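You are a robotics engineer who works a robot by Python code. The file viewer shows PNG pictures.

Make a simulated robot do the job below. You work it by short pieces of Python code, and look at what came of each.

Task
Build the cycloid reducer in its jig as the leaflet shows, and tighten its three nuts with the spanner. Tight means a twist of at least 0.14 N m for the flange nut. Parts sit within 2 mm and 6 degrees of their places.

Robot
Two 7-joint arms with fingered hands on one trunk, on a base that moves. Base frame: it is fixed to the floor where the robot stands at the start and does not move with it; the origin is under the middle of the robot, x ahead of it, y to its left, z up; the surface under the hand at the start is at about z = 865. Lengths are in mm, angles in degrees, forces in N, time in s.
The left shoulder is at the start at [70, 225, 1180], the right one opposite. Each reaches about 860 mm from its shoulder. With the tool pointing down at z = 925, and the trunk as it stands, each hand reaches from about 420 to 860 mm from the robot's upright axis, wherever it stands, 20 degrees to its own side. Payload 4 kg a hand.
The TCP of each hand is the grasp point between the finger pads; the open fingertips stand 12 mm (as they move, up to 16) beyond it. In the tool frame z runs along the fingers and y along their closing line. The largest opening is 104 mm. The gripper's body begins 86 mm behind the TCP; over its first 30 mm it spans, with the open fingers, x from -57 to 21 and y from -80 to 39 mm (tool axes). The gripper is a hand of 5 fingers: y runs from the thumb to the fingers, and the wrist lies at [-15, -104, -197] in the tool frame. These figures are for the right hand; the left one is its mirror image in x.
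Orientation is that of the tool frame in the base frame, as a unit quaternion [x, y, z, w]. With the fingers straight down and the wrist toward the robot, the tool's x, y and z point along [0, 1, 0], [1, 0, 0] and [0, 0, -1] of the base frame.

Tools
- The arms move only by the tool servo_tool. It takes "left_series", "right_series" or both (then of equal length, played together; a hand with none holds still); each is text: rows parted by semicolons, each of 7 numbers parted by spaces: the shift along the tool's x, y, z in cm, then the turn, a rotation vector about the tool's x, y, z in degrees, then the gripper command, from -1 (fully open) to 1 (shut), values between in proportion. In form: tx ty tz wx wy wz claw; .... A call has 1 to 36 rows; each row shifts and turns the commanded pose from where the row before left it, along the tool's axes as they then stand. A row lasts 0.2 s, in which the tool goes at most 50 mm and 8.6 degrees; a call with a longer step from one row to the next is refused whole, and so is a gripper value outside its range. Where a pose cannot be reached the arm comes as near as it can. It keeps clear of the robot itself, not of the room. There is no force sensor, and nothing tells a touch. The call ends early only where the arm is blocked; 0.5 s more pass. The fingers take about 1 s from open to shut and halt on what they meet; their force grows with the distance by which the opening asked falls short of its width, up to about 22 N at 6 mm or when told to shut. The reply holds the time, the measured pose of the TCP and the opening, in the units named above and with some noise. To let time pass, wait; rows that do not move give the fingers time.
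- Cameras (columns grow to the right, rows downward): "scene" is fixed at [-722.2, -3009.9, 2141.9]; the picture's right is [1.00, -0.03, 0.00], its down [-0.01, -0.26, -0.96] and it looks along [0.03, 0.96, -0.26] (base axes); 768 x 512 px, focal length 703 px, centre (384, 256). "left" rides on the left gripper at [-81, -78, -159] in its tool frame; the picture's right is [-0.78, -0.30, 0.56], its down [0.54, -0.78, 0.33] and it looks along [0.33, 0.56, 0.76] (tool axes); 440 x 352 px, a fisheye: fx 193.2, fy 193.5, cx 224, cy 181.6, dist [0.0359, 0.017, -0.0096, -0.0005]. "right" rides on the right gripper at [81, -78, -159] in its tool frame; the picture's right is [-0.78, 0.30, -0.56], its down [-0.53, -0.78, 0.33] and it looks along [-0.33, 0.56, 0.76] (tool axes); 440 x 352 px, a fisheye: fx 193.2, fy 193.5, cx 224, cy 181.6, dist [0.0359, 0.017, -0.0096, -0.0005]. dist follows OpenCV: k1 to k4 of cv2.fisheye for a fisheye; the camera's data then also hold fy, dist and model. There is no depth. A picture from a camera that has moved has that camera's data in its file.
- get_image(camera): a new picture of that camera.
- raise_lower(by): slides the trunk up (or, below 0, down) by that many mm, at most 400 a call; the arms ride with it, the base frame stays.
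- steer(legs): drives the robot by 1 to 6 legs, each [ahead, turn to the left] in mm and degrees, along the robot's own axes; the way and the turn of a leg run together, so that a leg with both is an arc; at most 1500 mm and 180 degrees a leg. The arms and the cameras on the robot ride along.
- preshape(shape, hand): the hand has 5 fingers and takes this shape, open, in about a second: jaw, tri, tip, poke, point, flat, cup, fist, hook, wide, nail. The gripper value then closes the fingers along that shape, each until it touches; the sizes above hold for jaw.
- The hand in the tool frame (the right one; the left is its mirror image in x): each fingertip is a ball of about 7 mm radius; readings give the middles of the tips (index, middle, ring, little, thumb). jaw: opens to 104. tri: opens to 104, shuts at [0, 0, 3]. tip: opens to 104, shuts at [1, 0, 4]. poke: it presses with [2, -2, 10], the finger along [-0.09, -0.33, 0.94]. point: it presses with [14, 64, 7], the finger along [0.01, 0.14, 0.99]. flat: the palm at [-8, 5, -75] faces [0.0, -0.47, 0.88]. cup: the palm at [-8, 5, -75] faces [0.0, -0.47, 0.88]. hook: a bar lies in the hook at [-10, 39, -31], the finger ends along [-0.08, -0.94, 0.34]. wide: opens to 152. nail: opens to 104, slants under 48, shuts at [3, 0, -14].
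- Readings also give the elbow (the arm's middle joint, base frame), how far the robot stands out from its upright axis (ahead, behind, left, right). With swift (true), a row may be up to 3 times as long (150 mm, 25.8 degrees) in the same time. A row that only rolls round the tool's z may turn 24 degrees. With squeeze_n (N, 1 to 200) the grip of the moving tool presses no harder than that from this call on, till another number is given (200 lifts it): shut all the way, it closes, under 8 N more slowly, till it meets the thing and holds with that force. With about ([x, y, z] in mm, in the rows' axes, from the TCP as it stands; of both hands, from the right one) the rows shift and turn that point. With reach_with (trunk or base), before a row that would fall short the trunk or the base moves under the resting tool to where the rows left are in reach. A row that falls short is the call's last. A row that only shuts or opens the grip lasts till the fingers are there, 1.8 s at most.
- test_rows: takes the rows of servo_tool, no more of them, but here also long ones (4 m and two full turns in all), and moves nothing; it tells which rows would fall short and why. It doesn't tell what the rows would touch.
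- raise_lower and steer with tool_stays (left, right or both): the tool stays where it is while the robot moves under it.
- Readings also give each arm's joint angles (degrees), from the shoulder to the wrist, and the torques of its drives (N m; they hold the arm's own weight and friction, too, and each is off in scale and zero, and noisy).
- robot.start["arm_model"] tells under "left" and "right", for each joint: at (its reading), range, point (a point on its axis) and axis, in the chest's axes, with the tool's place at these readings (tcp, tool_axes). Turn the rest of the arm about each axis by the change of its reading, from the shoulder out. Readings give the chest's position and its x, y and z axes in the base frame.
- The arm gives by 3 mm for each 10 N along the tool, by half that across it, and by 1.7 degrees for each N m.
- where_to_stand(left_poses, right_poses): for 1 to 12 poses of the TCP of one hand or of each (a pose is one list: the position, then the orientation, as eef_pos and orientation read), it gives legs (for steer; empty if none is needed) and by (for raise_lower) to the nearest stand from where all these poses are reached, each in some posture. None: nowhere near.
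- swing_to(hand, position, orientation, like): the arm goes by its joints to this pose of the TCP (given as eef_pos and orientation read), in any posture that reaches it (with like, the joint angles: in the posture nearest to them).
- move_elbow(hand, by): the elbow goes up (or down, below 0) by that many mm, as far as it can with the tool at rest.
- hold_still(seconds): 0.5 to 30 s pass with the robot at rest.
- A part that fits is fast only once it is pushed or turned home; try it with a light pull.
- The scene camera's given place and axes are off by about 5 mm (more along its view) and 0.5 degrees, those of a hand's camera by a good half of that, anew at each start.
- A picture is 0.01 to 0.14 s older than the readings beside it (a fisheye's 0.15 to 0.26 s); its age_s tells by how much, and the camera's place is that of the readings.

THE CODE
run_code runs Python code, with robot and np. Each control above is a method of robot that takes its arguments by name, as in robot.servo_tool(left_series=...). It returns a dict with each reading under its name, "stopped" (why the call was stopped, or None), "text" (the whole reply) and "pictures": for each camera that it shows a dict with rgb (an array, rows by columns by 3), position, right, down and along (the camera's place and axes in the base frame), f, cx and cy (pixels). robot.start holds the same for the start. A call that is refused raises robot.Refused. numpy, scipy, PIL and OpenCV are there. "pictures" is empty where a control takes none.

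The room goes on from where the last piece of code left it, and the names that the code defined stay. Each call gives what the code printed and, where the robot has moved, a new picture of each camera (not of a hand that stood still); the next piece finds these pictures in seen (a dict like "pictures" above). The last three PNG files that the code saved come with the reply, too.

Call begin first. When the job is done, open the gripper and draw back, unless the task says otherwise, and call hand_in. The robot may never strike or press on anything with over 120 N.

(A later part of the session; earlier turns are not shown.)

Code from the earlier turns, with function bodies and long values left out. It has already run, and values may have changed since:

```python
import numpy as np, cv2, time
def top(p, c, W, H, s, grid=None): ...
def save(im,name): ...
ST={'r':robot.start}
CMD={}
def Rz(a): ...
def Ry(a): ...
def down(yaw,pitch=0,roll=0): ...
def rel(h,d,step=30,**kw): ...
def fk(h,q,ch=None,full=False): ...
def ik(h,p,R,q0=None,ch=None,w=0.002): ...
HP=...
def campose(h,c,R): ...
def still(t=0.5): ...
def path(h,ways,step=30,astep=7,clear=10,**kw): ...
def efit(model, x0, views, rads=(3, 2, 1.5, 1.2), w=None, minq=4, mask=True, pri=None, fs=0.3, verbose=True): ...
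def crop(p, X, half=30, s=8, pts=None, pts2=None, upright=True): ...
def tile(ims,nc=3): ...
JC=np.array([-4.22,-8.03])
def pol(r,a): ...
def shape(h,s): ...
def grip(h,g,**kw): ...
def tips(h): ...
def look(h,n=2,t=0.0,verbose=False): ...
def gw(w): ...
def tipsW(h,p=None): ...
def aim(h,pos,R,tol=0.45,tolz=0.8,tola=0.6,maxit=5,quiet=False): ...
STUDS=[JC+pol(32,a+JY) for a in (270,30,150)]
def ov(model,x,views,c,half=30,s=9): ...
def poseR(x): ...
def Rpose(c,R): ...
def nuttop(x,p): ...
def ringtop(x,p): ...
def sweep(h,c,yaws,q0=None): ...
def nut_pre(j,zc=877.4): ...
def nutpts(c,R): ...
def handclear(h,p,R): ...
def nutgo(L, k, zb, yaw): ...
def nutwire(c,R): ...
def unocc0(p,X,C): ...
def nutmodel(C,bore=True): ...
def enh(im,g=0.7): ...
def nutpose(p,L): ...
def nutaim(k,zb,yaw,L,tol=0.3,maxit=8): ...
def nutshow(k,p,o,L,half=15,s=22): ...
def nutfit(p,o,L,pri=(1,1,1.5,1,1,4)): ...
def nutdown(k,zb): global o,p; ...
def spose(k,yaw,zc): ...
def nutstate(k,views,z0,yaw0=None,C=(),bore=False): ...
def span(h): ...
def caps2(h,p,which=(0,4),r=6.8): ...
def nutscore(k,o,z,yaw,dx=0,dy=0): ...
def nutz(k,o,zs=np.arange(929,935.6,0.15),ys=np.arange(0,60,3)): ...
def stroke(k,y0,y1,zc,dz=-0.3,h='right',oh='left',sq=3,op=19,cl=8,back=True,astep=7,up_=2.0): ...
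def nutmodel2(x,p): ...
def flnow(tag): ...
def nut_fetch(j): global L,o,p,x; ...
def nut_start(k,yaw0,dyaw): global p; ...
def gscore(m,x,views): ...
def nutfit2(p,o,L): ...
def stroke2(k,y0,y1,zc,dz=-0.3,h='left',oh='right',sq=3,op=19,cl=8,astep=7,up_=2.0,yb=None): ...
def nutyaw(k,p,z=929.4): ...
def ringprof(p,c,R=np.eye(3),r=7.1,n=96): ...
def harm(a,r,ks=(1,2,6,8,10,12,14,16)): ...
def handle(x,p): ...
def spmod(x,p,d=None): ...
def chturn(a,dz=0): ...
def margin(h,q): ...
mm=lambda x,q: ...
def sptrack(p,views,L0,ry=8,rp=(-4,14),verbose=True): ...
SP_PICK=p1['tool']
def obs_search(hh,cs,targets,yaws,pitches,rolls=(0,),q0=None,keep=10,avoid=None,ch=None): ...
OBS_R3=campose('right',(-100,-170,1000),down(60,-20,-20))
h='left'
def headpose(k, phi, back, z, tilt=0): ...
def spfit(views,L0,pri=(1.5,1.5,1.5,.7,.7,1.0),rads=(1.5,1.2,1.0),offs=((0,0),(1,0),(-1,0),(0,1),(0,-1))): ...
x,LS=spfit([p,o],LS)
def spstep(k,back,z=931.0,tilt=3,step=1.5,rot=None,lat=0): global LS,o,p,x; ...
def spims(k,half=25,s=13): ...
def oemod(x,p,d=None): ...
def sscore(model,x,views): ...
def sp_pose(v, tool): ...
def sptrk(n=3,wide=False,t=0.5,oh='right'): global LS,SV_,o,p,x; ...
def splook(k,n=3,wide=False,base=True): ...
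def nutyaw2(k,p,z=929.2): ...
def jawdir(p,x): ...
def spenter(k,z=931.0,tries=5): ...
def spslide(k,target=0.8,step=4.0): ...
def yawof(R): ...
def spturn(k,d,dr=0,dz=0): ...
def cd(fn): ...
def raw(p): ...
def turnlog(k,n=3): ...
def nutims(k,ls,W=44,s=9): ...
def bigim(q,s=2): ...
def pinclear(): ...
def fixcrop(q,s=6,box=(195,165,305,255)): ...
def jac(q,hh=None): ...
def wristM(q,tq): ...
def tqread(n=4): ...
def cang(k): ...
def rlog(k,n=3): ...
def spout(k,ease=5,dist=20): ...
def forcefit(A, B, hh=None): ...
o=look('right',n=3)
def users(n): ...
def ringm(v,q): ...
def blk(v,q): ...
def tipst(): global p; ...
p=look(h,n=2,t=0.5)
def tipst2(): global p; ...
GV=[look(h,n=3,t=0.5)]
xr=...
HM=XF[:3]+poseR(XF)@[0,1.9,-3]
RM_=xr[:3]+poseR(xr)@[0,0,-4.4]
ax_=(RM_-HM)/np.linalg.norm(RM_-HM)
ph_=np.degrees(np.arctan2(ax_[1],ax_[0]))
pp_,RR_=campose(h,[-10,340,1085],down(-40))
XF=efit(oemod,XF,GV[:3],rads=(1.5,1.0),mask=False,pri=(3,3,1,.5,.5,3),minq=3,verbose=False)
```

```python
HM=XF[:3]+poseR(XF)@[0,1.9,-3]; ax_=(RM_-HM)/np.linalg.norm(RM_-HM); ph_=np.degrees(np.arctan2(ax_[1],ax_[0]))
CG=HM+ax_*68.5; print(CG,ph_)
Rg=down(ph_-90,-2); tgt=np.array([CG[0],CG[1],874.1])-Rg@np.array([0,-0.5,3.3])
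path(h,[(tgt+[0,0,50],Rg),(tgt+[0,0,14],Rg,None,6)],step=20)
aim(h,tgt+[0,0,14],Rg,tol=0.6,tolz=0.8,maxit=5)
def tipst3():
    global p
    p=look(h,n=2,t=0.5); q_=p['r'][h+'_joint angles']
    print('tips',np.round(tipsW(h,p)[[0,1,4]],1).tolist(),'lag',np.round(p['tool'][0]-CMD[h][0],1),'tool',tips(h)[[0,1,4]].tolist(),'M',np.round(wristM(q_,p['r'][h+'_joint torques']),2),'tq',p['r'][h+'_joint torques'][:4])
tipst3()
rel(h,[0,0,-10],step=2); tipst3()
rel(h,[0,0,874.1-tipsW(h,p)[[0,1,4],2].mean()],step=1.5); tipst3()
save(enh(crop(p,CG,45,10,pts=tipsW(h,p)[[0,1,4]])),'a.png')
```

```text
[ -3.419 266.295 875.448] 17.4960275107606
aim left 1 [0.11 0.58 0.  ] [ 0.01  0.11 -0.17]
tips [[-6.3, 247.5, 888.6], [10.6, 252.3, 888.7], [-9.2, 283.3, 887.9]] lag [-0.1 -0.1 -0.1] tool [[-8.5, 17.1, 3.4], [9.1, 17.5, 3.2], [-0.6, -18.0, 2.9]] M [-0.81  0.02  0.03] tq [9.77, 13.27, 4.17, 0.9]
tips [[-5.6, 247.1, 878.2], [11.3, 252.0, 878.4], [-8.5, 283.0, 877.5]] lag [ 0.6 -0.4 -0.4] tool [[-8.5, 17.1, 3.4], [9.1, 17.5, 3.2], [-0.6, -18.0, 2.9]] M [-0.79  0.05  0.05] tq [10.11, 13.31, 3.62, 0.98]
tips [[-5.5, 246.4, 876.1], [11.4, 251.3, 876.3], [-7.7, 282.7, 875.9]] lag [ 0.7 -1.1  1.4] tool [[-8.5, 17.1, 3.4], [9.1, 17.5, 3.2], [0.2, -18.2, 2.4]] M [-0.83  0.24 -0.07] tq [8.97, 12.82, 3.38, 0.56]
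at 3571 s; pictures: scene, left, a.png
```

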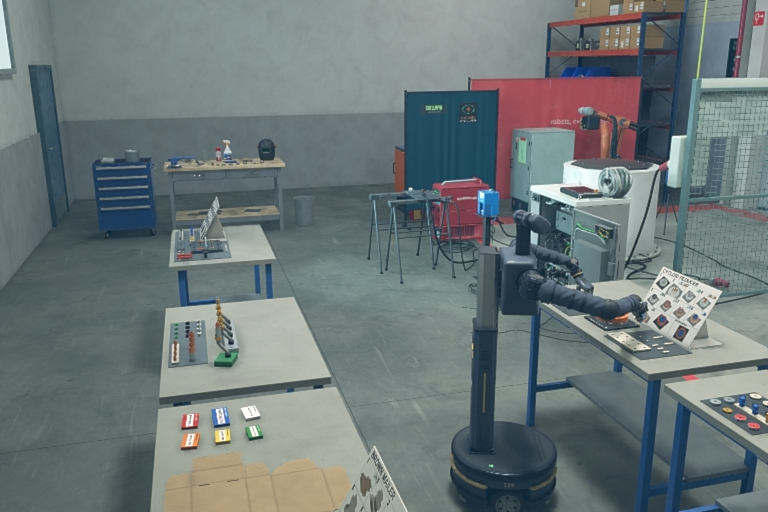

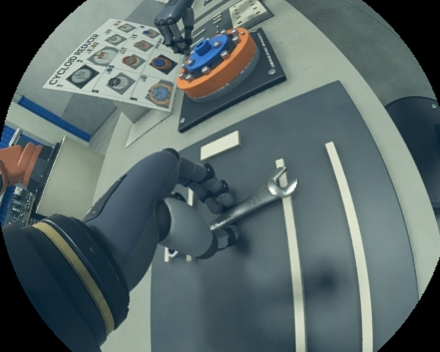

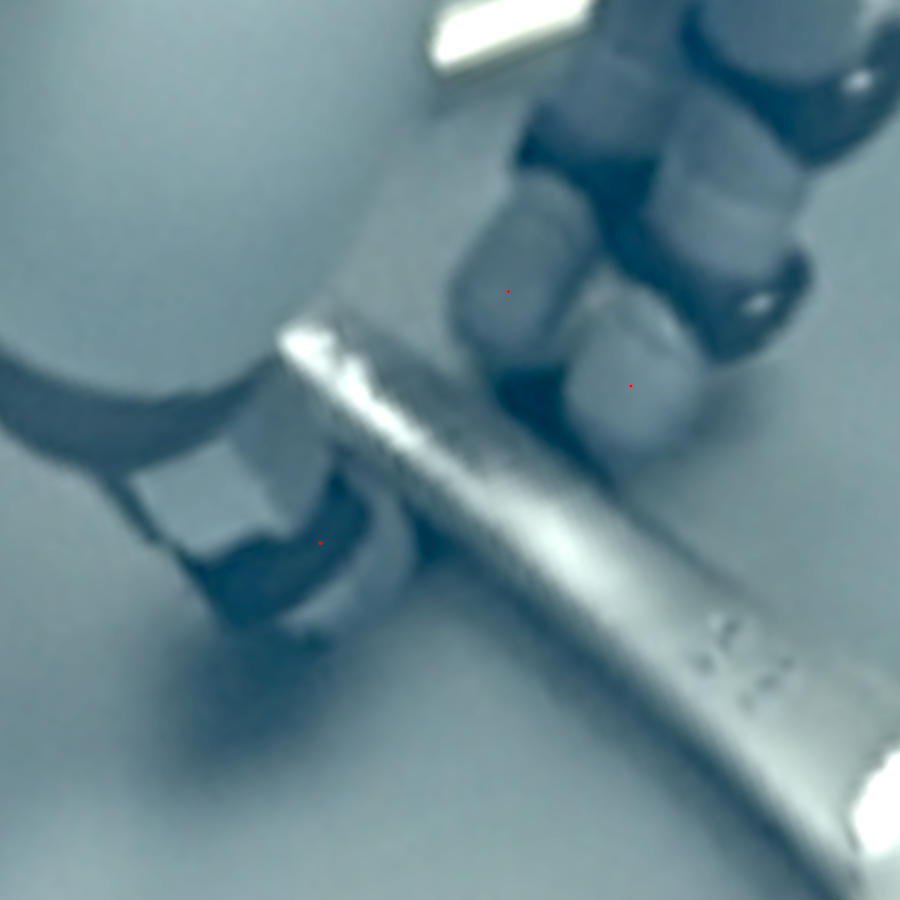

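```python
rel(h,[0,0,0.8],step=1)
grip(h,1,squeeze_n=6); tipst3(); print(span(h))
a_,R_t=p['tool']; Lh=R_t.T@(XF[:3]-a_)
R2=Rz(0.5-ph_)@R_t; t2=np.array([-64,255,XF[2]+0.4])-R2@Lh; print(t2,ik(h,t2,R2))
CMD[h]=p['tool']
path(h,[(a_+[0,0,9],None,None,2),(t2+[0,0,9],R2,None,4)],astep=2)
tipst3(); print(span(h))
save(enh(top(p,np.array([0,255,886.]),160,220,4,grid=20)),'a.png')
```

```text
tips [[-7.8, 252.5, 876.1], [8.1, 257.0, 876.5], [-7.3, 278.2, 875.7]] lag [0.4 0.1 0.8] tool [[-8.9, 11.8, 3.5], [7.6, 12.3, 3.1], [-0.8, -12.5, 3.0]] M [-0.86  0.02  0.03] tq [10.24, 13.96, 4.52, 1.24]
24.3
[  5.15  257.599 879.557] (array([ 26.3,  74. , -28.9,  82.7, 113.8, -75.1, -76.5]), 0.0)
tips [[-3.8, 245.2, 886.0], [12.7, 244.9, 886.4], [4.3, 270.2, 885.5]] lag [-0.1 -0.4  0.5] tool [[-8.9, 11.8, 3.5], [7.6, 12.3, 3.1], [-0.6, -13.1, 3.0]] M [-0.8   0.01  0.06] tq [11.04, 12.42, 3.96, 1.22]
24.9
at 3578 s; pictures: scene, left, a.png
```

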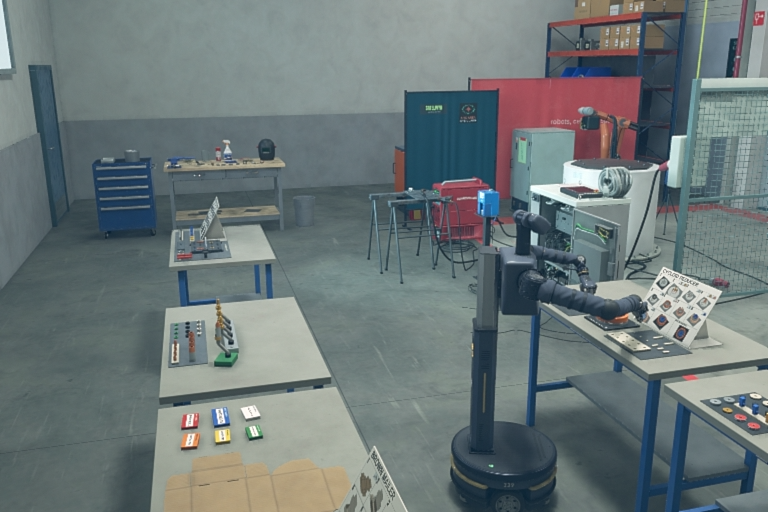

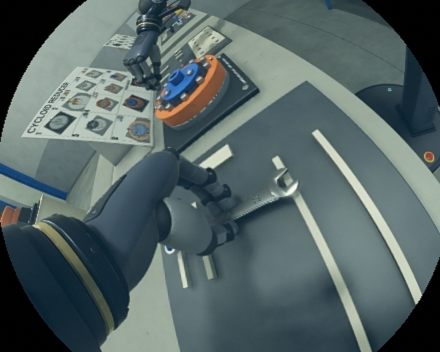

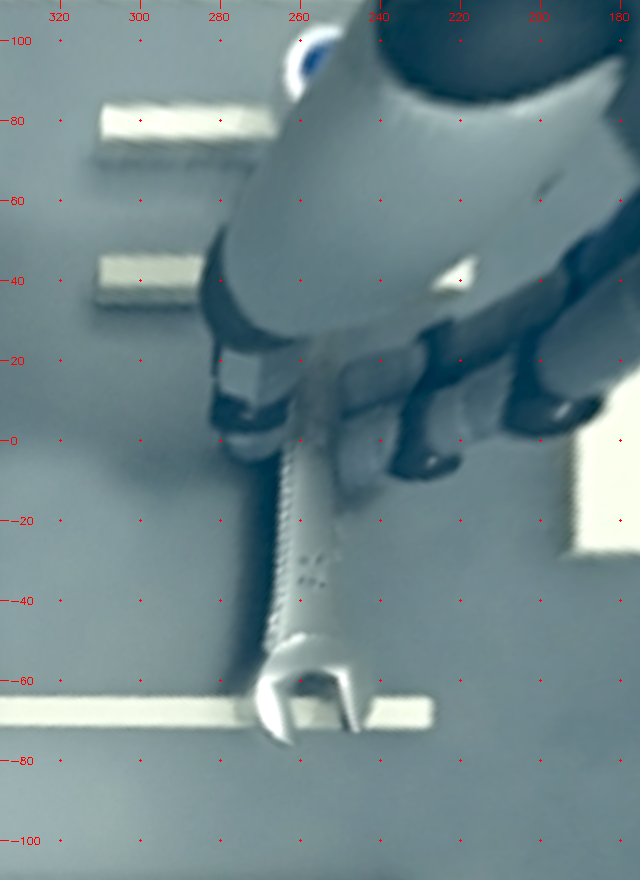

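```python
rel(h,[-0.5,0,-8.6],step=2); tipst3()
grip(h,gw(19)); still(); tipst3(); GV=[p]
c=CMD[h][0].copy(); Rg=CMD[h][1].copy()
rel(h,[0,0,45],step=8)
pp_,RR_=campose(h,[-10,340,1085],down(-50)); path(h,[(pp_,RR_)],step=20); GV.append(look(h,n=3,t=0.5))
pp_,RR_=campose(h,[-60,230,1085],down(-20)); path(h,[(pp_,RR_)],step=20); GV.append(look(h,n=3,t=0.5))
XF=efit(oemod,Rpose(np.array([-64.5,255,879.]),Rz(0.5)@Ry(-0.6)),GV,rads=(2.5,1.5,1.0),mask=False,pri=(3,3,1,.5,.5,3),minq=3,verbose=False); print(np.round(XF,1))
xr=efit(spmod,Rpose(np.array([86,258,882]),Rz(180.5)),GV[1:],rads=(2.5,1.5,1.0),mask=False,pri=(3,3,1.5,.3,.3,2),minq=3,verbose=False); print(np.round(xr,1))
save(tile(ov(oemod,XF,GV,XF[:3]+[12,0,0],30,9)+ov(spmod,xr,GV[1:],xr[:3],30,9),3),'b.png')
```

```text
tips [[-3.2, 245.3, 877.6], [13.3, 244.9, 878.0], [4.9, 270.3, 877.1]] lag [ 1.  -0.3  0.7] tool [[-8.9, 11.8, 3.5], [7.6, 12.3, 3.1], [-0.6, -13.1, 3.0]] M [-0.84  0.01  0.04] tq [11.36, 12.12, 4.28, 1.28]
tips [[-2.3, 241.3, 877.2], [13.5, 240.3, 877.2], [5.5, 273.6, 877.4]] lag [ 0.9 -0.3  0.8] tool [[-8.0, 15.8, 4.1], [7.8, 16.9, 4.1], [0.1, -16.4, 2.7]] M [-0.72 -0.01  0.03] tq [11.19, 12.05, 4.07, 1.31]
[-63.8 255.7 878.8  -0.4  -1.   -1. ]
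[  86.4  257.4  883.     0.     0.  -180.7]
at 3588 s; pictures: scene, left, b.png
```

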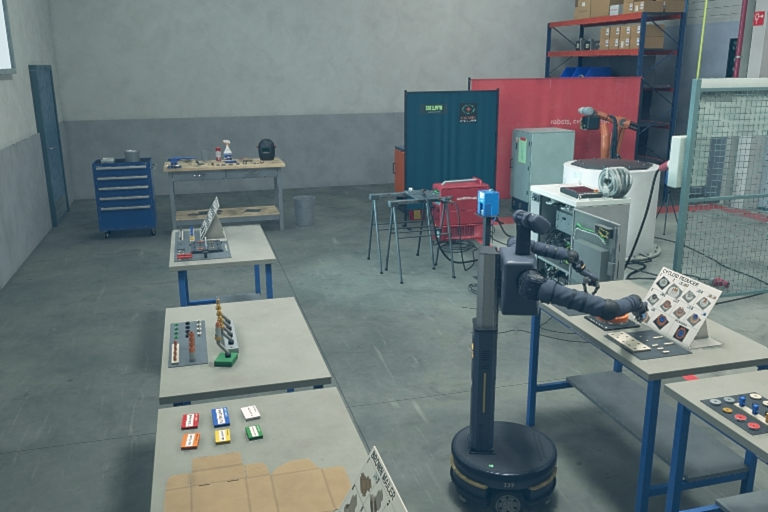

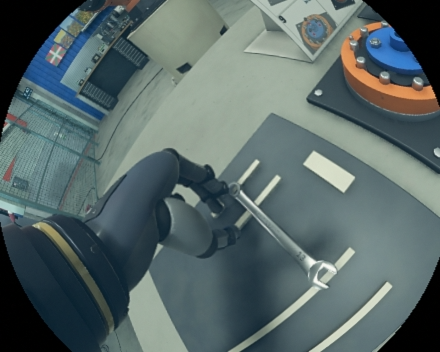

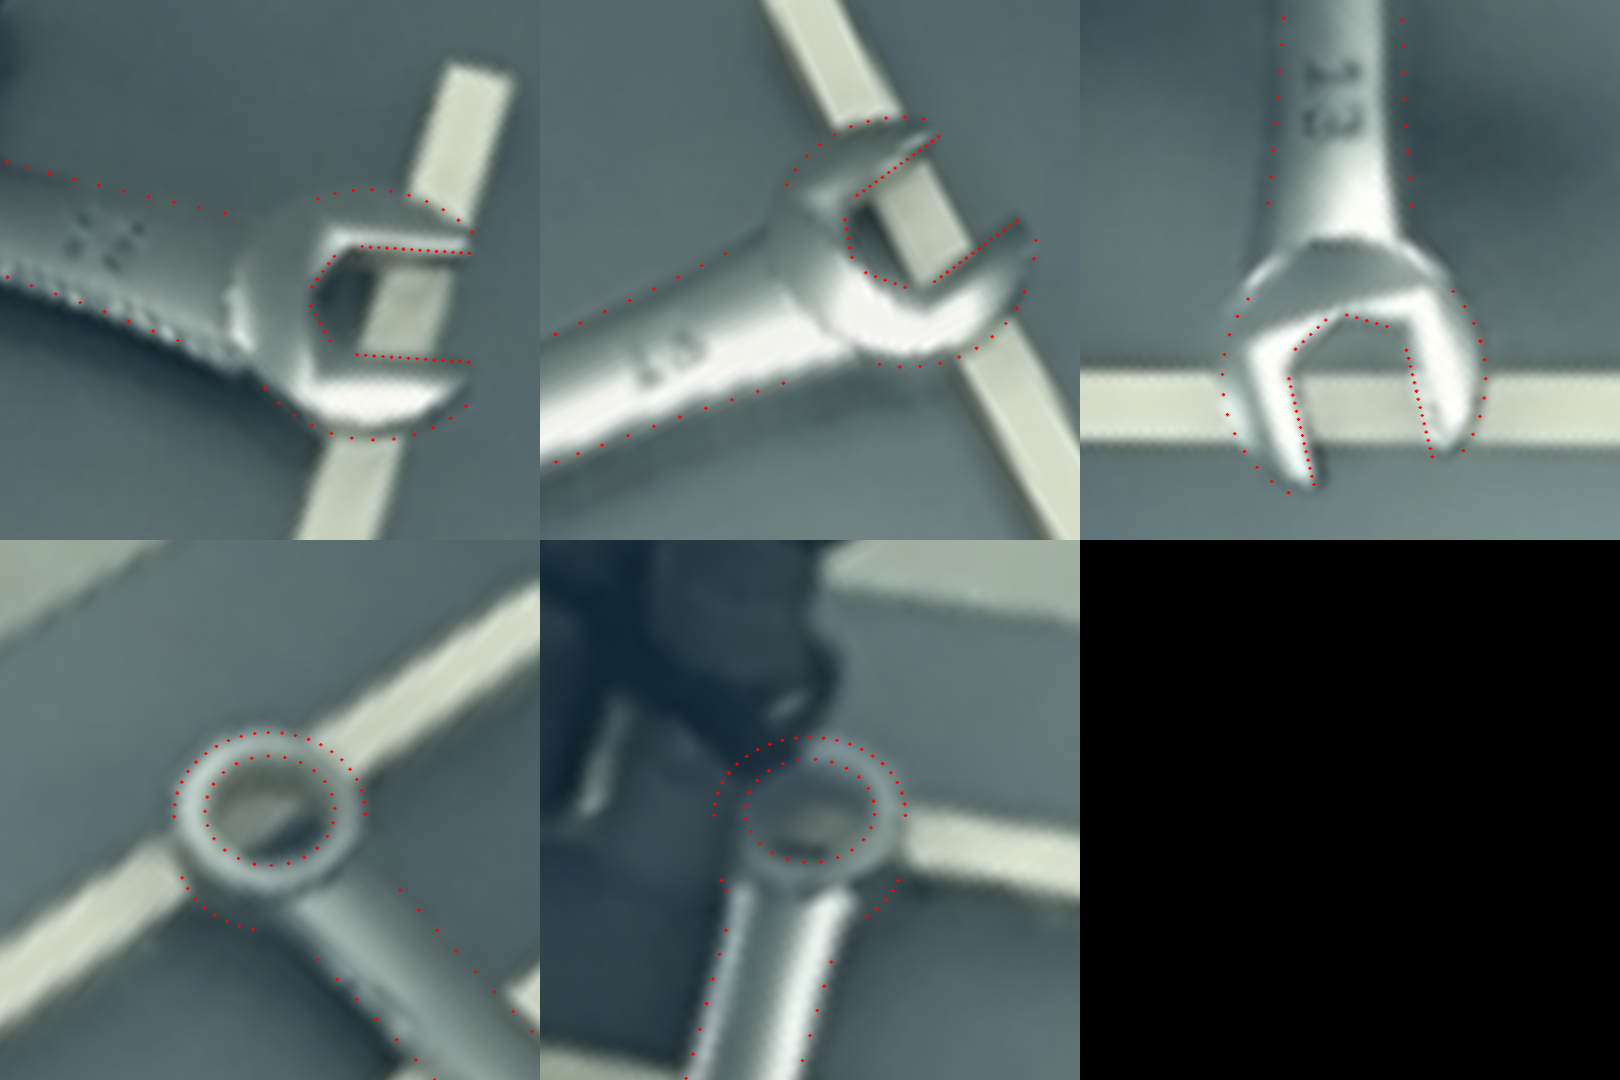

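```python
print(HP.shape,HP.min(0),HP.max(0))
def lpose(k,phi,back=1.5,z=934.5):
    Rl=down(phi-90,-1.5); jd=phi+180+14.5
    return np.r_[np.array(STUDS[k])-pol(back,jd)+pol(68.3,phi),z],Rl
def hpts(hh,pp,RR):
    H_=HP.copy()
    if hh=='left': H_[:,0]*=-1
    return H_@RR.T+pp
SWEEP={}
for k,phis in ((1,np.arange(116,5,-10)),(0,np.arange(22,-60,-10))):
    q0=None; P_=[]
    for ph in phis:
        for bk in ((22,1.5) if ph==phis[0] else (1.5,22)):
            pp_,RR_=lpose(k,ph,bk); q0,e_=ik(h,pp_,RR_,q0); P_.append(hpts(h,pp_,RR_)); tail=np.r_[pp_[:2]+pol(92,ph),940]; P_.append(np.linspace(pp_,tail,8))
            P_.append(np.vstack([np.linspace(a1,a2,6) for a1,a2 in zip(fk(h,q0,full=True)[2][3:6],fk(h,q0,full=True)[2][4:7])]))
            if bk==1.5 or e_>0.1: print(k,ph,bk,np.round(pp_),q0,e_,round(margin(h,q0),1),handclear(h,pp_,RR_),'tail',np.round(tail))
    SWEEP[k]=np.vstack(P_)
```

```text
(9, 3) [-58. -52. -86.] [24. 41. 11.]
1 116 1.5 [ -7.  70. 934.] [  97.1   51.2 -108.   119.6   52.6  -93.4  115.9] 0.0 22.0 (923.7, 1.7, 138.4) tail [-48. 153. 940.]
1 106 1.5 [  4.  75. 934.] [  90.9   56.3 -100.6  120.    47.5  -88.6  102.4] 0.0 24.0 (923.7, 1.9, 131.3) tail [-21. 163. 940.]
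1 96 1.5 [ 16.  77. 934.] [ 83.9  60.2 -92.2 119.2  45.  -82.5  88.6] 0.0 25.0 (923.7, 5.0, 123.8) tail [  6. 169. 940.]
1 86 1.5 [ 28.  77. 934.] [ 77.4  62.7 -84.2 117.2  45.4 -75.5  74.8] 0.0 27.0 (923.7, 8.3, 116.2) tail [ 34. 169. 940.]
1 76 1.5 [ 40.  76. 934.] [ 72.   63.9 -77.3 114.1  48.6 -68.6  60.6] 0.0 30.0 (923.7, 11.1, 108.7) tail [ 62. 165. 940.]
1 66 1.5 [ 52.  72. 934.] [ 68.   63.8 -71.7 110.   54.1 -62.7  45.5] 0.0 34.0 (923.7, 13.1, 101.6) tail [ 89. 156. 940.]
1 56 1.5 [ 62.  66. 934.] [ 65.5  62.7 -67.7 105.1  61.6 -58.6  29.4] 0.0 39.0 (923.7, 13.1, 95.3) tail [114. 142. 940.]
1 46 1.5 [ 72.  58. 934.] [ 64.4  60.6 -64.8  99.6  70.4 -56.6  12.7] 0.0 44.0 (923.7, 13.1, 78.6) tail [136. 124. 940.]
1 36 1.5 [ 80.  49. 934.] [ 64.   57.7 -62.5  93.5  79.1 -57.3  -3.9] 0.0 50.0 (923.7, 13.1, 57.2) tail [154. 103. 940.]
1 26 1.5 [ 86.  39. 934.] [ 64.   54.  -60.3  87.   86.6 -60.4 -19.5] 0.0 55.0 (923.7, 13.0, 39.8) tail [169.  79. 940.]
1 16 1.5 [ 91.  27. 934.] [ 65.1  49.9 -59.3  80.2  92.7 -64.8 -33.5] 0.0 50.0 (923.7, 13.0, 22.8) tail [179.  53. 940.]
1 6 1.5 [ 93.  16. 934.] [ 67.4  45.7 -60.2  73.2  98.1 -69.7 -46.2] 0.0 45.0 (923.7, 13.0, 17.3) tail [184.  25. 940.]
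0 22 1.5 [ 60. -14. 934.] [ 66.2  49.8 -63.9  90.4  84.2 -59.8 -15. ] 0.0 54.0 (923.7, 1.7, 44.1) tail [145.  21. 940.]
0 12 1.5 [ 64. -25. 934.] [ 66.8  45.9 -62.7  83.8  90.9 -63.7 -29.3] 0.0 51.0 (923.7, 1.7, 41.4) tail [154.  -6. 940.]
0 2 1.5 [ 65. -37. 934.] [ 68.4  41.8 -62.8  77.   96.5 -68.3 -42.2] 0.0 47.0 (923.7, 1.7, 42.2) tail [157. -34. 940.]
0 -8 1.5 [ 65. -49. 934.] [ 70.9  37.7 -64.5  70.1 101.6 -73.1 -54. ] 0.0 42.0 (923.7, 1.7, 46.2) tail [156. -62. 940.]
0 -18 1.5 [ 62. -61. 934.] [ 73.7  33.5 -67.5  63.2 106.4 -78.  -65. ] 0.0 37.0 (923.7, 3.0, 53.5) tail [150. -90. 940.]
0 -28 1.5 [ 57. -72. 934.] [ 76.6  29.1 -71.2  56.4 110.7 -83.  -75.5] 0.0 32.0 (923.7, 6.4, 63.8) tail [ 139. -116.  940.]
0 -38 1.5 [ 51. -83. 934.] [ 79.4  24.6 -75.5  49.9 114.6 -88.1 -85.5] 0.0 27.0 (923.7, 9.5, 76.7) tail [ 123. -139.  940.]
0 -48 1.5 [ 43. -92. 934.] [ 81.8  20.1 -80.1  43.9 117.9 -93.1 -95.1] 0.0 22.0 (923.7, 12.1, 92.0) tail [ 104. -160.  940.]
0 -58 1.5 [ 33. -99. 934.] [  83.7   15.7  -84.8   38.8  120.6  -98.  -104.3] 0.0 17.0 (923.7, 13.1, 109.0) tail [  82. -177.  940.]
at 3588 s; pictures: none, as the robot has not moved
```

```python
def spheres(hh,pp,RR,q=None):
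    sx=1 if hh=='right' else -1
    L_=[([0,0,0],22),([-5*sx,0,-35],38),([-15*sx,-5,-70],45),([-15*sx,-25,-110],48),([-15*sx,-60,-150],45),([-15*sx,-104,-197],55),([81*sx,-78,-159],32),([40*sx,-90,-180],25)]
    C_=np.array([np.r_[pp+RR@np.array(c_,float),r_] for c_,r_ in L_])
    if q is not None:
        P_=fk(hh,q,full=True)[2]; C_=np.vstack([C_,np.c_[np.linspace(P_[3],P_[5],6),np.full(6,55)]])
    return C_
SW={}
for k,phis in ((1,np.arange(116,5,-10)),(0,np.arange(22,-70,-10))):
    q0=None; P_=[]
    for ph in phis:
        for bk in (22,1.5):
            pp_,RR_=lpose(k,ph,bk); q0,e_=ik(h,pp_,RR_,q0); P_.append(spheres(h,pp_,RR_,q0)); P_.append(np.c_[np.linspace(pp_,np.r_[pp_[:2]+pol(85,ph),940],6),np.full(6,12)])
    SW[k]=np.vstack(P_)
def sclear(A_,B_): return float(np.min(np.linalg.norm(A_[:,None,:3]-B_[None,:,:3],axis=2)-A_[:,None,3]-B_[None,:,3]))
def hubfree(c_,tg):
    Ls=np.linspace(tg,c_,120)[1:]; return not np.any((np.hypot(*(Ls[:,:2]-JC).T)<14)&(Ls[:,2]<940))
print('now',[sclear(SW[k],spheres('right',*CMD['right'])) for k in (1,0)])
qr=np.array(ST['r']['right_joint angles']); RES={}
for k,ph in ((1,116),(0,22)):
    S=np.array(STUDS[k]); tg=np.array([np.r_[S,927],np.r_[S+pol(18,ph+14.5),927],np.r_[S+pol(30,ph+8),929]])
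    cs=[[*(S+pol(d_,a_)),z_] for a_ in range(180,290,15) for d_ in (150,190) for z_ in (990,1015)]
    cs=[c_ for c_ in cs if all(hubfree(np.array(c_),t_) for t_ in tg)]
    RES[k]=obs_search('right',cs,tg,range(-60,61,20),(-40,-25,-10),(-20,0,20),q0=qr,keep=8,avoid=lambda pp,RR:sclear(SW[k],spheres('right',pp,RR))>25)
    for r_ in RES[k]: print(k,r_[0],np.round(r_[1]),r_[2:7],r_[7],r_[8])
print(OBS_R3)
```

```text
now [89.95233839165292, -54.11219652695609]
{'fov': 609, 'clear': 138, 'avoid': 11, 'mask': 57}
1 25.0 [-166.    8.  990.] (0, -40, -20, array([ -28., -123.,  947.]), 153) [ 35.    2.  -65.  104.5 -37.5 -80.2  47.1] 912
1 24.0 [-166.    8. 1015.] (0, -40, -20, array([ -28., -123.,  972.]), 160) [ 36.9   1.  -63.8 106.4 -35.5 -82.7  44.1] 919
1 23.0 [-166.    8. 1015.] (-20, -40, 0, array([ -42., -124.,  943.]), 163) [ 30.2   0.3 -61.9 106.4 -41.  -82.9  59.2] 898
1 20.0 [-166.    8. 1015.] (-40, -40, 20, array([ -47., -120.,  929.]), 169) [  20.9   -3.2  -58.   104.5  127.2   77.8 -105.8] 875
{'fov': 1281, 'clear': 442, 'avoid': 116, 'mask': 152}
0 38.0 [-169. -135. 1015.] (20, -10, -20, array([ -32., -224.,  909.]), 162) [ 65.4  27.5 -78.5 105.9  25.  -68.9  37.6] 1056
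0 37.0 [-169. -135.  990.] (20, -25, -20, array([ -10., -216.,  913.]), 157) [ 46.2  24.8 -62.1 106.7   4.9 -59.9  32.9] 972
0 36.0 [-169. -135.  990.] (0, -40, 0, array([  -7., -216.,  918.]), 170) [ 28.6  19.7 -47.5 107.9 -13.2 -48.9  46.8] 908
0 36.0 [-169. -135. 1015.] (20, -25, -20, array([ -10., -216.,  938.]), 155) [ 51.1  25.9 -64.2 108.5   8.2 -62.5  34.8] 994
0 35.0 [-188.  -89. 1015.] (20, -10, -20, array([ -51., -178.,  909.]), 122) [ 68.1  22.9 -83.9 108.8  22.9 -74.3  45.4] 1064
0 34.0 [-169. -135. 1015.] (0, -40, 0, array([  -7., -216.,  943.]), 170) [ 31.8  20.4 -48.2 110.3 -10.2 -52.7  46.4] 918
0 33.0 [-188.  -89.  990.] (0, -40, 0, array([ -26., -170.,  918.]), 123) [ 30.   17.8 -55.3 110.7 -19.7 -55.7  53.3] 907
0 31.0 [-149.  -79. 1015.] (0, -25, -20, array([ -27., -209.,  938.]), 178) [ 38.5  10.  -54.1 108.3 -14.9 -84.   33.9] 929
(array([  70.474, -135.722,  912.31 ]), array([[-0.755,  0.47 ,  0.457],
       [ 0.571,  0.814,  0.107],
       [-0.321,  0.342, -0.883]]))
at 3588 s; pictures: none, as the robot has not moved
```

```python
k,ph=1,116
S=np.array(STUDS[k]); tg=np.array([np.r_[S,928],np.r_[S+pol(18,ph+14.5),930],np.r_[S+pol(30,ph+8),930]])
cs=[[*(S+pol(d_,a_)),z_] for a_ in range(190,285,10) for d_ in (160,200) for z_ in (1015,1040,1065)]
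cs=[c_ for c_ in cs if all(hubfree(np.array(c_),t_) for t_ in tg)]; print(len(cs))
RES[1]=obs_search('right',cs,tg,range(-40,61,20),(-40,-25,-10),(-20,0,20),q0=qr,keep=14,avoid=lambda pp,RR:sclear(SW[1],spheres('right',pp,RR))>25)
for r_ in RES[1]: print(k,r_[0],np.round(r_[1]),r_[2:7],r_[7],r_[8])
save(enh(crop(o,np.r_[S,928],45,8,pts=tg)),'a.png')
```

```text
45
{'fov': 1650, 'clear': 389, 'avoid': 189, 'mask': 93}
1 45.0 [-130. -121. 1065.] (20, -10, 0, array([  -4., -161.,  922.]), 150) [ 67.4  22.  -74.6  94.8  44.2 -57.5  35.5] 1063
1 45.0 [-105. -145. 1065.] (20, -10, 0, array([  21., -186.,  922.]), 177) [ 68.2  22.  -73.5  88.5  48.5 -54.3  29.1] 1067
1 44.0 [-130. -121. 1065.] (20, -25, 0, array([  28., -150.,  954.]), 150) [ 59.1  20.7 -65.6  96.1  30.2 -49.2  35.2] 1023
1 44.0 [-105. -145. 1065.] (20, -25, 0, array([  52., -174.,  954.]), 180) [ 61.   21.  -65.3  89.9  35.7 -44.9  29.9] 1033
1 43.0 [-130. -121. 1065.] (0, -25, 20, array([  16., -142.,  937.]), 150) [ 48.6  19.8 -58.8  99.2  20.8 -49.4  53.7] 977
1 43.0 [-105. -145. 1065.] (0, -25, 20, array([  41., -167.,  937.]), 179) [ 50.9  20.3 -58.   93.3  26.  -45.2  49.3] 988
1 42.0 [-150.  -92. 1065.] (20, -25, 0, array([   8., -121.,  954.]), 121) [ 58.4  19.2 -67.3 100.4  25.4 -53.2  40.5] 1018
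1 42.0 [-150.  -92. 1065.] (20, -10, -20, array([ -13., -181.,  959.]), 176) [ 77.9  20.5 -84.7 102.3  32.7 -71.6  43.5] 1114
1 42.0 [-130. -121. 1065.] (40, -25, -20, array([  48., -142.,  988.]), 150) [ 65.5  19.  -68.7  93.6  33.4 -46.2  16.6] 1053
1 42.0 [-105. -145. 1040.] (40, -25, -20, array([  72., -167.,  963.]), 179) [ 64.   18.8 -68.1  86.3  36.9 -39.9  10. ] 1045
1 42.0 [-105. -145. 1065.] (20, -25, 20, array([  39., -116.,  937.]), 120) [ 60.7  19.4 -68.2  83.5  60.2 -32.1  21.1] 1029
1 42.0 [-105. -145. 1065.] (40, -25, -20, array([  72., -167.,  988.]), 179) [ 67.2  19.3 -68.6  87.3  39.2 -41.8  10.8] 1062
1 41.0 [-130. -121. 1065.] (20, -40, 0, array([  50., -141.,  993.]), 168) [ 50.7  17.7 -56.3  96.6  17.6 -39.2  33.9] 984
1 41.0 [-130. -121. 1065.] (40, -40, -20, array([  60., -132., 1022.]), 170) [ 56.3  17.6 -59.4  95.4  22.  -36.2  18.9] 1009
at 3588 s; pictures: a.png
```

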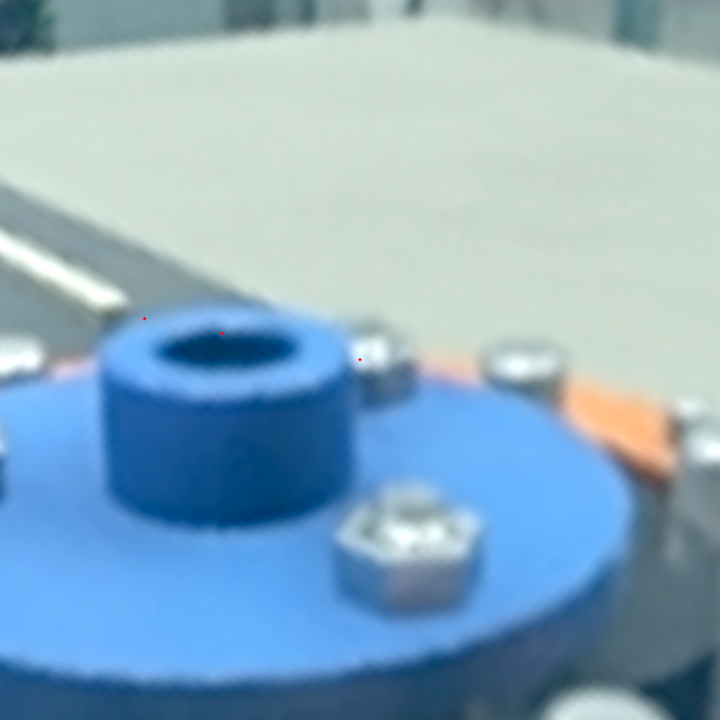

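```python
OBS_S1=(campose('right',[-130,-121,1065],down(20,-10,0))[0],down(20,-10,0))
path('right',[(CMD['right'][0]+[0,-15,35],None),(OBS_S1[0]+[0,0,25],OBS_S1[1]),OBS_S1],step=20,astep=5)
o=look('right',n=3,t=0.5); print(o['locinfo'], nutyaw2(1,o), nutyaw2(0,o), nutyaw2(2,o))
HM=XF[:3]+poseR(XF)@[0,1.9,-3]; RM_=xr[:3]+poseR(xr)@[0,0,-4.4]; ax_=(RM_-HM)/np.linalg.norm(RM_-HM); ph_=np.degrees(np.arctan2(ax_[1],ax_[0]))
CG=HM+ax_*68.5; print(CG,ph_)
Rg=down(ph_-90,-1,0); tgt=np.array([CG[0],CG[1],875.7])-Rg@np.array([0,-0.3,3.3])
path(h,[(tgt+[0,0,55],Rg),(tgt+[0,0,14],Rg,None,6)],step=20)
aim(h,tgt+[0,0,14],Rg,tol=0.6,tolz=0.8,maxit=5)
rel(h,[0,0,-10],step=2); tipst3()
rel(h,[0,0,875.5-tipsW(h,p)[4,2]],step=1.5); tipst3()
save(tile([enh(crop(p,CG,45,8,pts=tipsW(h,p)[[0,1,4]])),enh(crop(o,np.r_[STUDS[1],928],45,8))],2),'a.png')
```

```text
pts 59 edges 306 med 0.09 in 0.96 d [-0.21 -0.58  0.84 -0.03 -0.04 -0.04] sd [0.07 0.11 0.14] (43.9, 3.9) (35.2, 2.5) (9.2, 2.5)
[  4.816 257.501 877.037] -0.08295556742991461
aim left 0 [ 0.27  0.21 -0.1 ] [ 0.08 -0.13 -0.16]
tips [[-2.5, 240.2, 878.8], [13.3, 239.1, 878.9], [5.7, 272.4, 879.7]] lag [ 0.5 -1.4 -0.2] tool [[-8.0, 15.8, 4.1], [7.8, 16.9, 4.1], [0.1, -16.4, 2.7]] M [-0.72  0.    0.07] tq [11.65, 12.38, 4.23, 1.37]
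tips [[-3.1, 239.8, 874.6], [13.7, 239.2, 874.8], [5.1, 272.0, 875.5]] lag [-0.2 -1.8 -0.2] tool [[-8.0, 15.8, 4.1], [8.8, 16.3, 4.0], [0.1, -16.4, 2.7]] M [-0.5   0.06  0.01] tq [11.2, 11.75, 3.52, 1.27]
at 3599 s; pictures: scene, right, left, a.png
```

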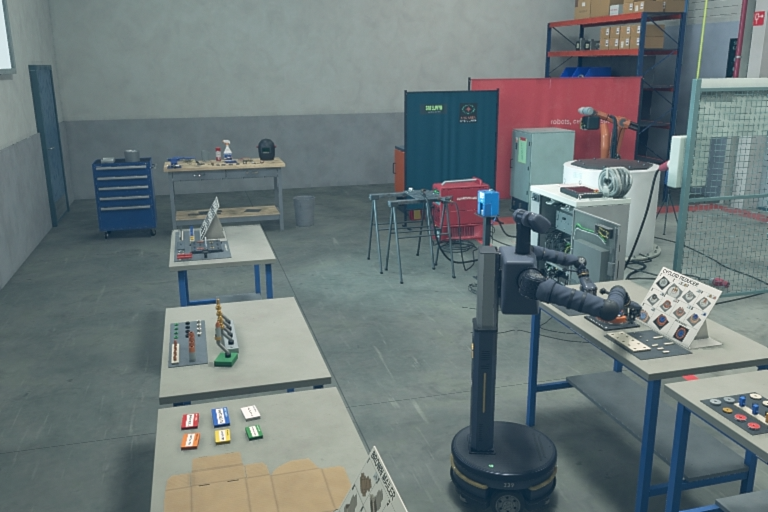

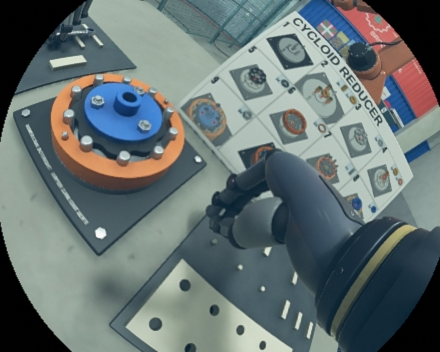

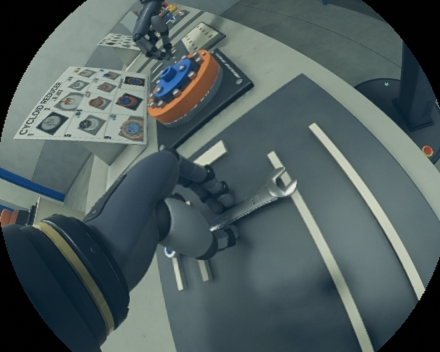

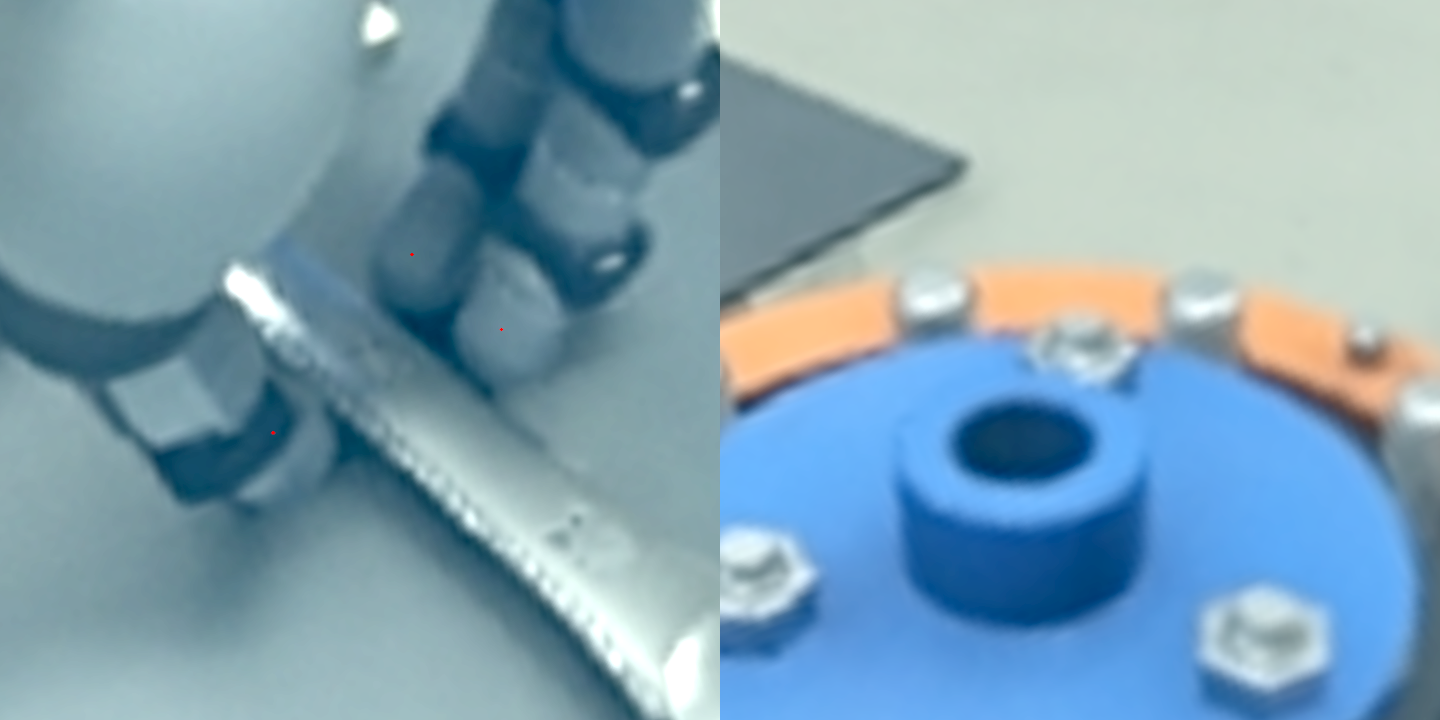

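```python
rel(h,[0,1.3,0.8],step=1); tipst3()
grip(h,1,squeeze_n=7); tipst3(); print(span(h)); pa=p
a_,R_t=p['tool']; print('GP now',np.round(R_t.T@(CG-a_),1),'head',np.round(R_t.T@(XF[:3]-a_),1))
GP=np.array([0,-0.5,(R_t.T@(CG-a_))[2]]); SV0=np.r_[R_t.T@(XF[:3]-a_),0,0]; SV_=SV0.copy()
CMD[h]=p['tool']; rel(h,[0,0,14],step=2); tipst3(); print(span(h))
print(sptrk(3,True,0,None),np.round(SV_,1),np.round(x,1))
save(tile([fixcrop(pa),fixcrop(p)]+ov(oemod,x,[p],x[:3],30,9),3),'a.png')
```

```text
tips [[-2.9, 240.7, 874.5], [13.9, 239.6, 876.2], [5.2, 274.7, 875.2]] lag [ 0.1 -2.3 -1.1] tool [[-8.0, 15.8, 4.1], [8.8, 16.8, 2.5], [-0.1, -18.2, 2.9]] M [-0.56  0.08  0.07] tq [10.63, 12.19, 3.82, 1.22]
tips [[-2.3, 254.1, 876.3], [13.6, 252.1, 877.3], [5.3, 261.9, 877.5]] lag [ 0.  -1.6 -0.3] tool [[-7.4, 3.1, 2.9], [8.5, 5.0, 2.0], [0.2, -4.8, 1.6]] M [-0.78 -0.01  0.07] tq [11.43, 12.43, 4.27, 1.31]
7.9
GP now [-0.3 -0.4  2.1] head [-68.8   1.7   0.2]
tips [[-2.9, 254.5, 890.7], [13.6, 250.4, 890.6], [5.0, 261.1, 891.3]] lag [-0.3 -0.8 -0.1] tool [[-7.7, 1.9, 2.3], [8.9, 5.9, 2.6], [0.2, -4.8, 1.6]] M [-0.78  0.01  0.02] tq [11.66, 12.13, 4.02, 1.01]
6.699999999999999
1.6042894466888302 [-68.9  -0.4  -3.1   0.2   0.1] [-64.1 257.1 895.9   0.2   1.7  -1.7]
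at 3605 s; pictures: scene, left, a.png
```

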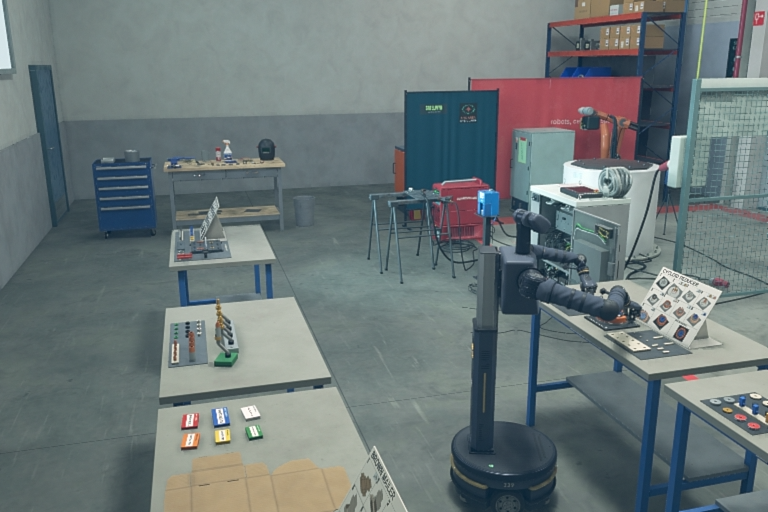

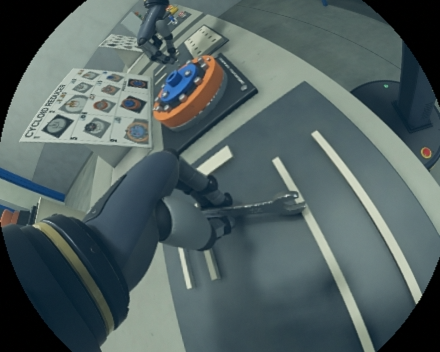

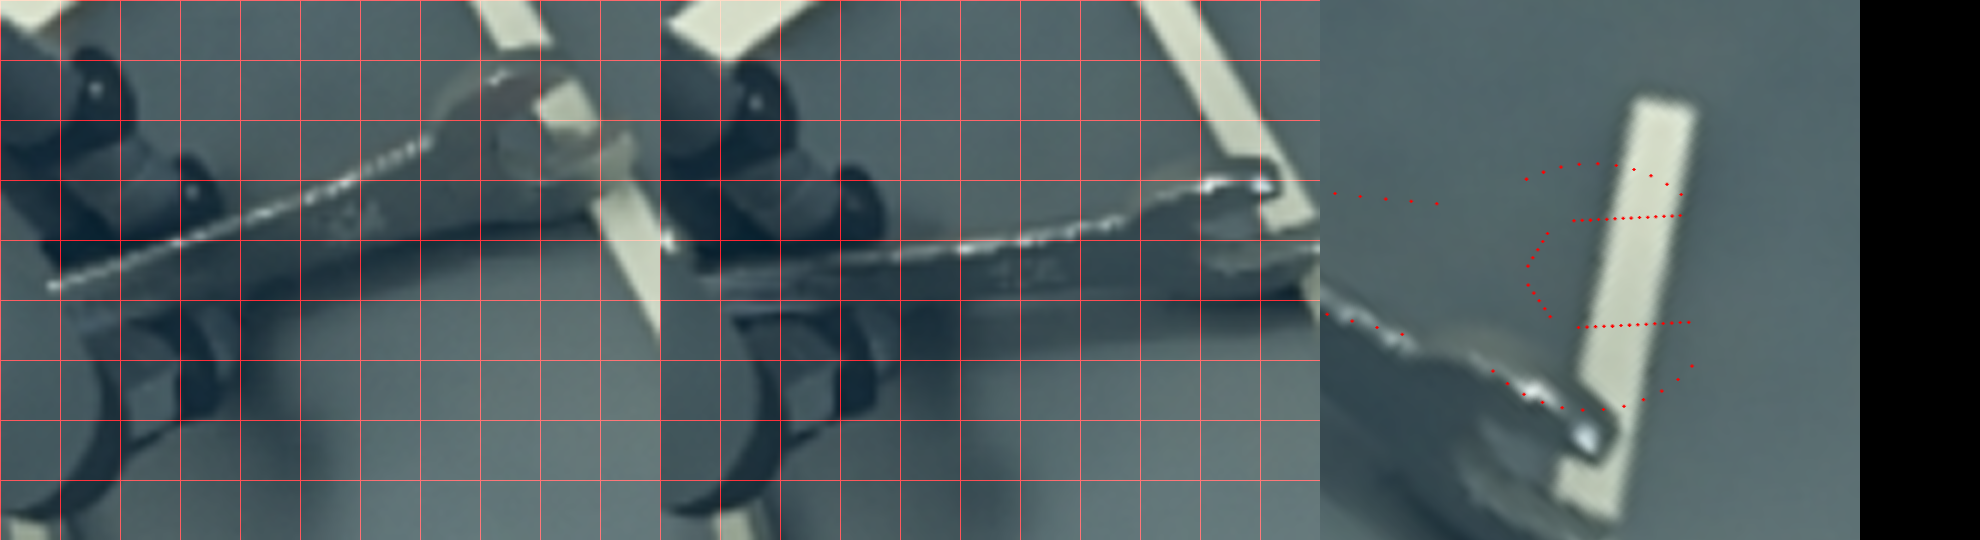

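```python
rel(h,[0,0,-13.5],step=1.5); tipst3(); pa=p
for w_ in (4,8,12,16,22):
    grip(h,gw(w_)); 
still(); tipst3(); pb=p
save(tile([bigim(pa)[200:600,300:750],bigim(pb)[200:600,300:750]],2),'a.png')
```

```text
tips [[-1.7, 256.4, 877.9], [14.9, 252.3, 877.7], [6.4, 263.5, 878.5]] lag [0.9 1.1 0.5] tool [[-7.7, 1.9, 2.3], [8.9, 5.9, 2.6], [0.3, -5.2, 1.6]] M [-0.77  0.03  0.03] tq [11.83, 12.58, 4.24, 1.24]
tips [[-3.5, 240.2, 876.2], [14.1, 239.4, 877.2], [6.5, 277.5, 876.7]] lag [0.9 1.1 0.9] tool [[-9.4, 18.1, 4.6], [8.2, 18.8, 3.7], [0.4, -19.2, 3.5]] M [-0.69  0.02  0.04] tq [11.25, 12.07, 3.99, 1.11]
at 3613 s; pictures: scene, left, a.png
```

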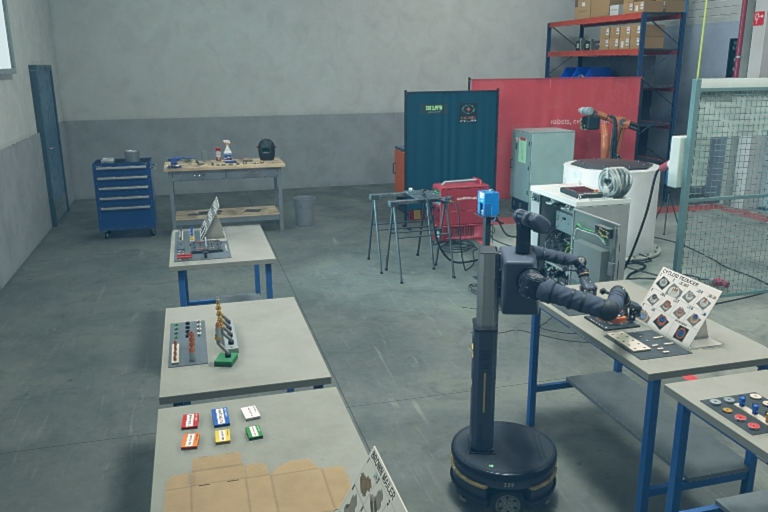

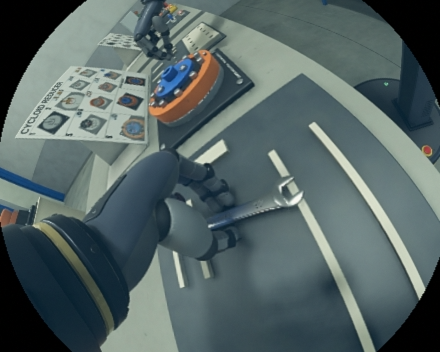

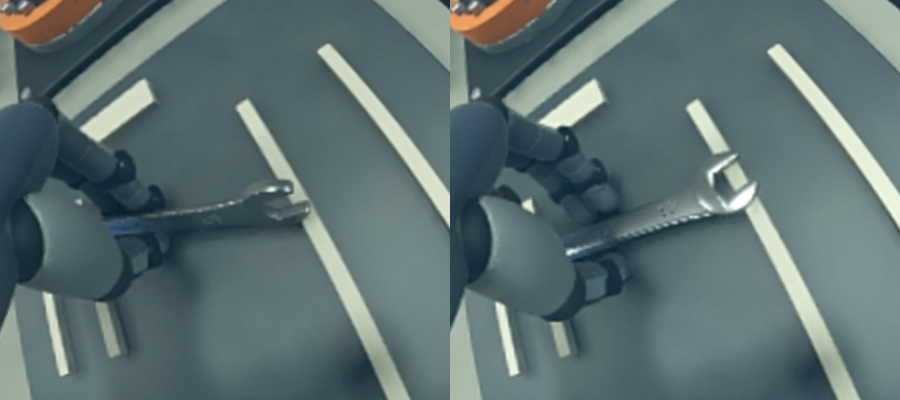

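```python
def sp_survey(hd,phi):
    global GV,XF,xr,HM,RM_,ax_,ph_,CG
    GV=[]
    for cpos,yw in (([-10,340,1085],-50),([-60,230,1085],-20),([-60,330,1085],-70)):
        pp_,RR_=campose(h,cpos,down(yw)); path(h,[(pp_,RR_)],step=20); GV.append(look(h,n=3,t=0.5))
    best=None
    for dx in (-3,0,3):
        for dy in (-6,-3,0,3,6):
            xx=efit(oemod,Rpose(np.array([hd[0]+dx,hd[1]+dy,879.]),Rz(phi)@Ry(-0.6)),GV,rads=(2.5,1.5,1.0),mask=False,pri=(3,3,1,.5,.5,3),minq=3,verbose=False); s_=sscore(oemod,xx,GV)
            if best is None or s_>best[0]: best=(s_,xx)
    XF=best[1]; print(np.round(XF,1),best[0]); best=None
    for dph in (-3,-1.5,0,1.5,3):
      for z_ in (880,882.5):
        xx=efit(spmod,Rpose(np.r_[XF[:2]+pol(150,XF[5]+1.6+dph),z_],Rz(180+XF[5]+dph)),GV[:2],rads=(2.5,1.5,1.0),mask=False,pri=(3,3,1.5,.3,.3,2),minq=3,verbose=False)
        s_=sscore(lambda x_,q:(*spmod(x_,q)[:2],np.zeros((len(spmod(x_,q)[0]),3)),spmod(x_,q)[3]),xx,GV[:2])
        if best is None or s_>best[0]: best=(s_,xx)
    xr=best[1]; print(np.round(xr,1))
    HM=XF[:3]+poseR(XF)@[0,1.9,-3]; RM_=xr[:3]+poseR(xr)@[0,0,-4.4]; ax_=(RM_-HM)/np.linalg.norm(RM_-HM); ph_=np.degrees(np.arctan2(ax_[1],ax_[0])); CG=HM+ax_*68.5; print(CG,ph_,np.linalg.norm(RM_-HM))
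    save(tile(ov(oemod,XF,GV,XF[:3]+[12,0,0],30,9)+ov(spmod,xr,GV,xr[:3],30,9),3),'b.png')
rel(h,[0,0,45],step=6)
sp_survey([-63,266],-5)
save(enh(top(GV[1],np.array([10,255,880.]),140,220,4,grid=20)),'a.png')
```

```text
[-63.2 268.8 879.3  -0.5  -0.7  -7.2] 12.477131988962121
[ 85.2 243.5 882.7   0.    0.2 169. ]
[  4.479 258.317 877.215] -10.39856547745147 150.52699674097408
at 3622 s; pictures: scene, left, b.png, a.png
```

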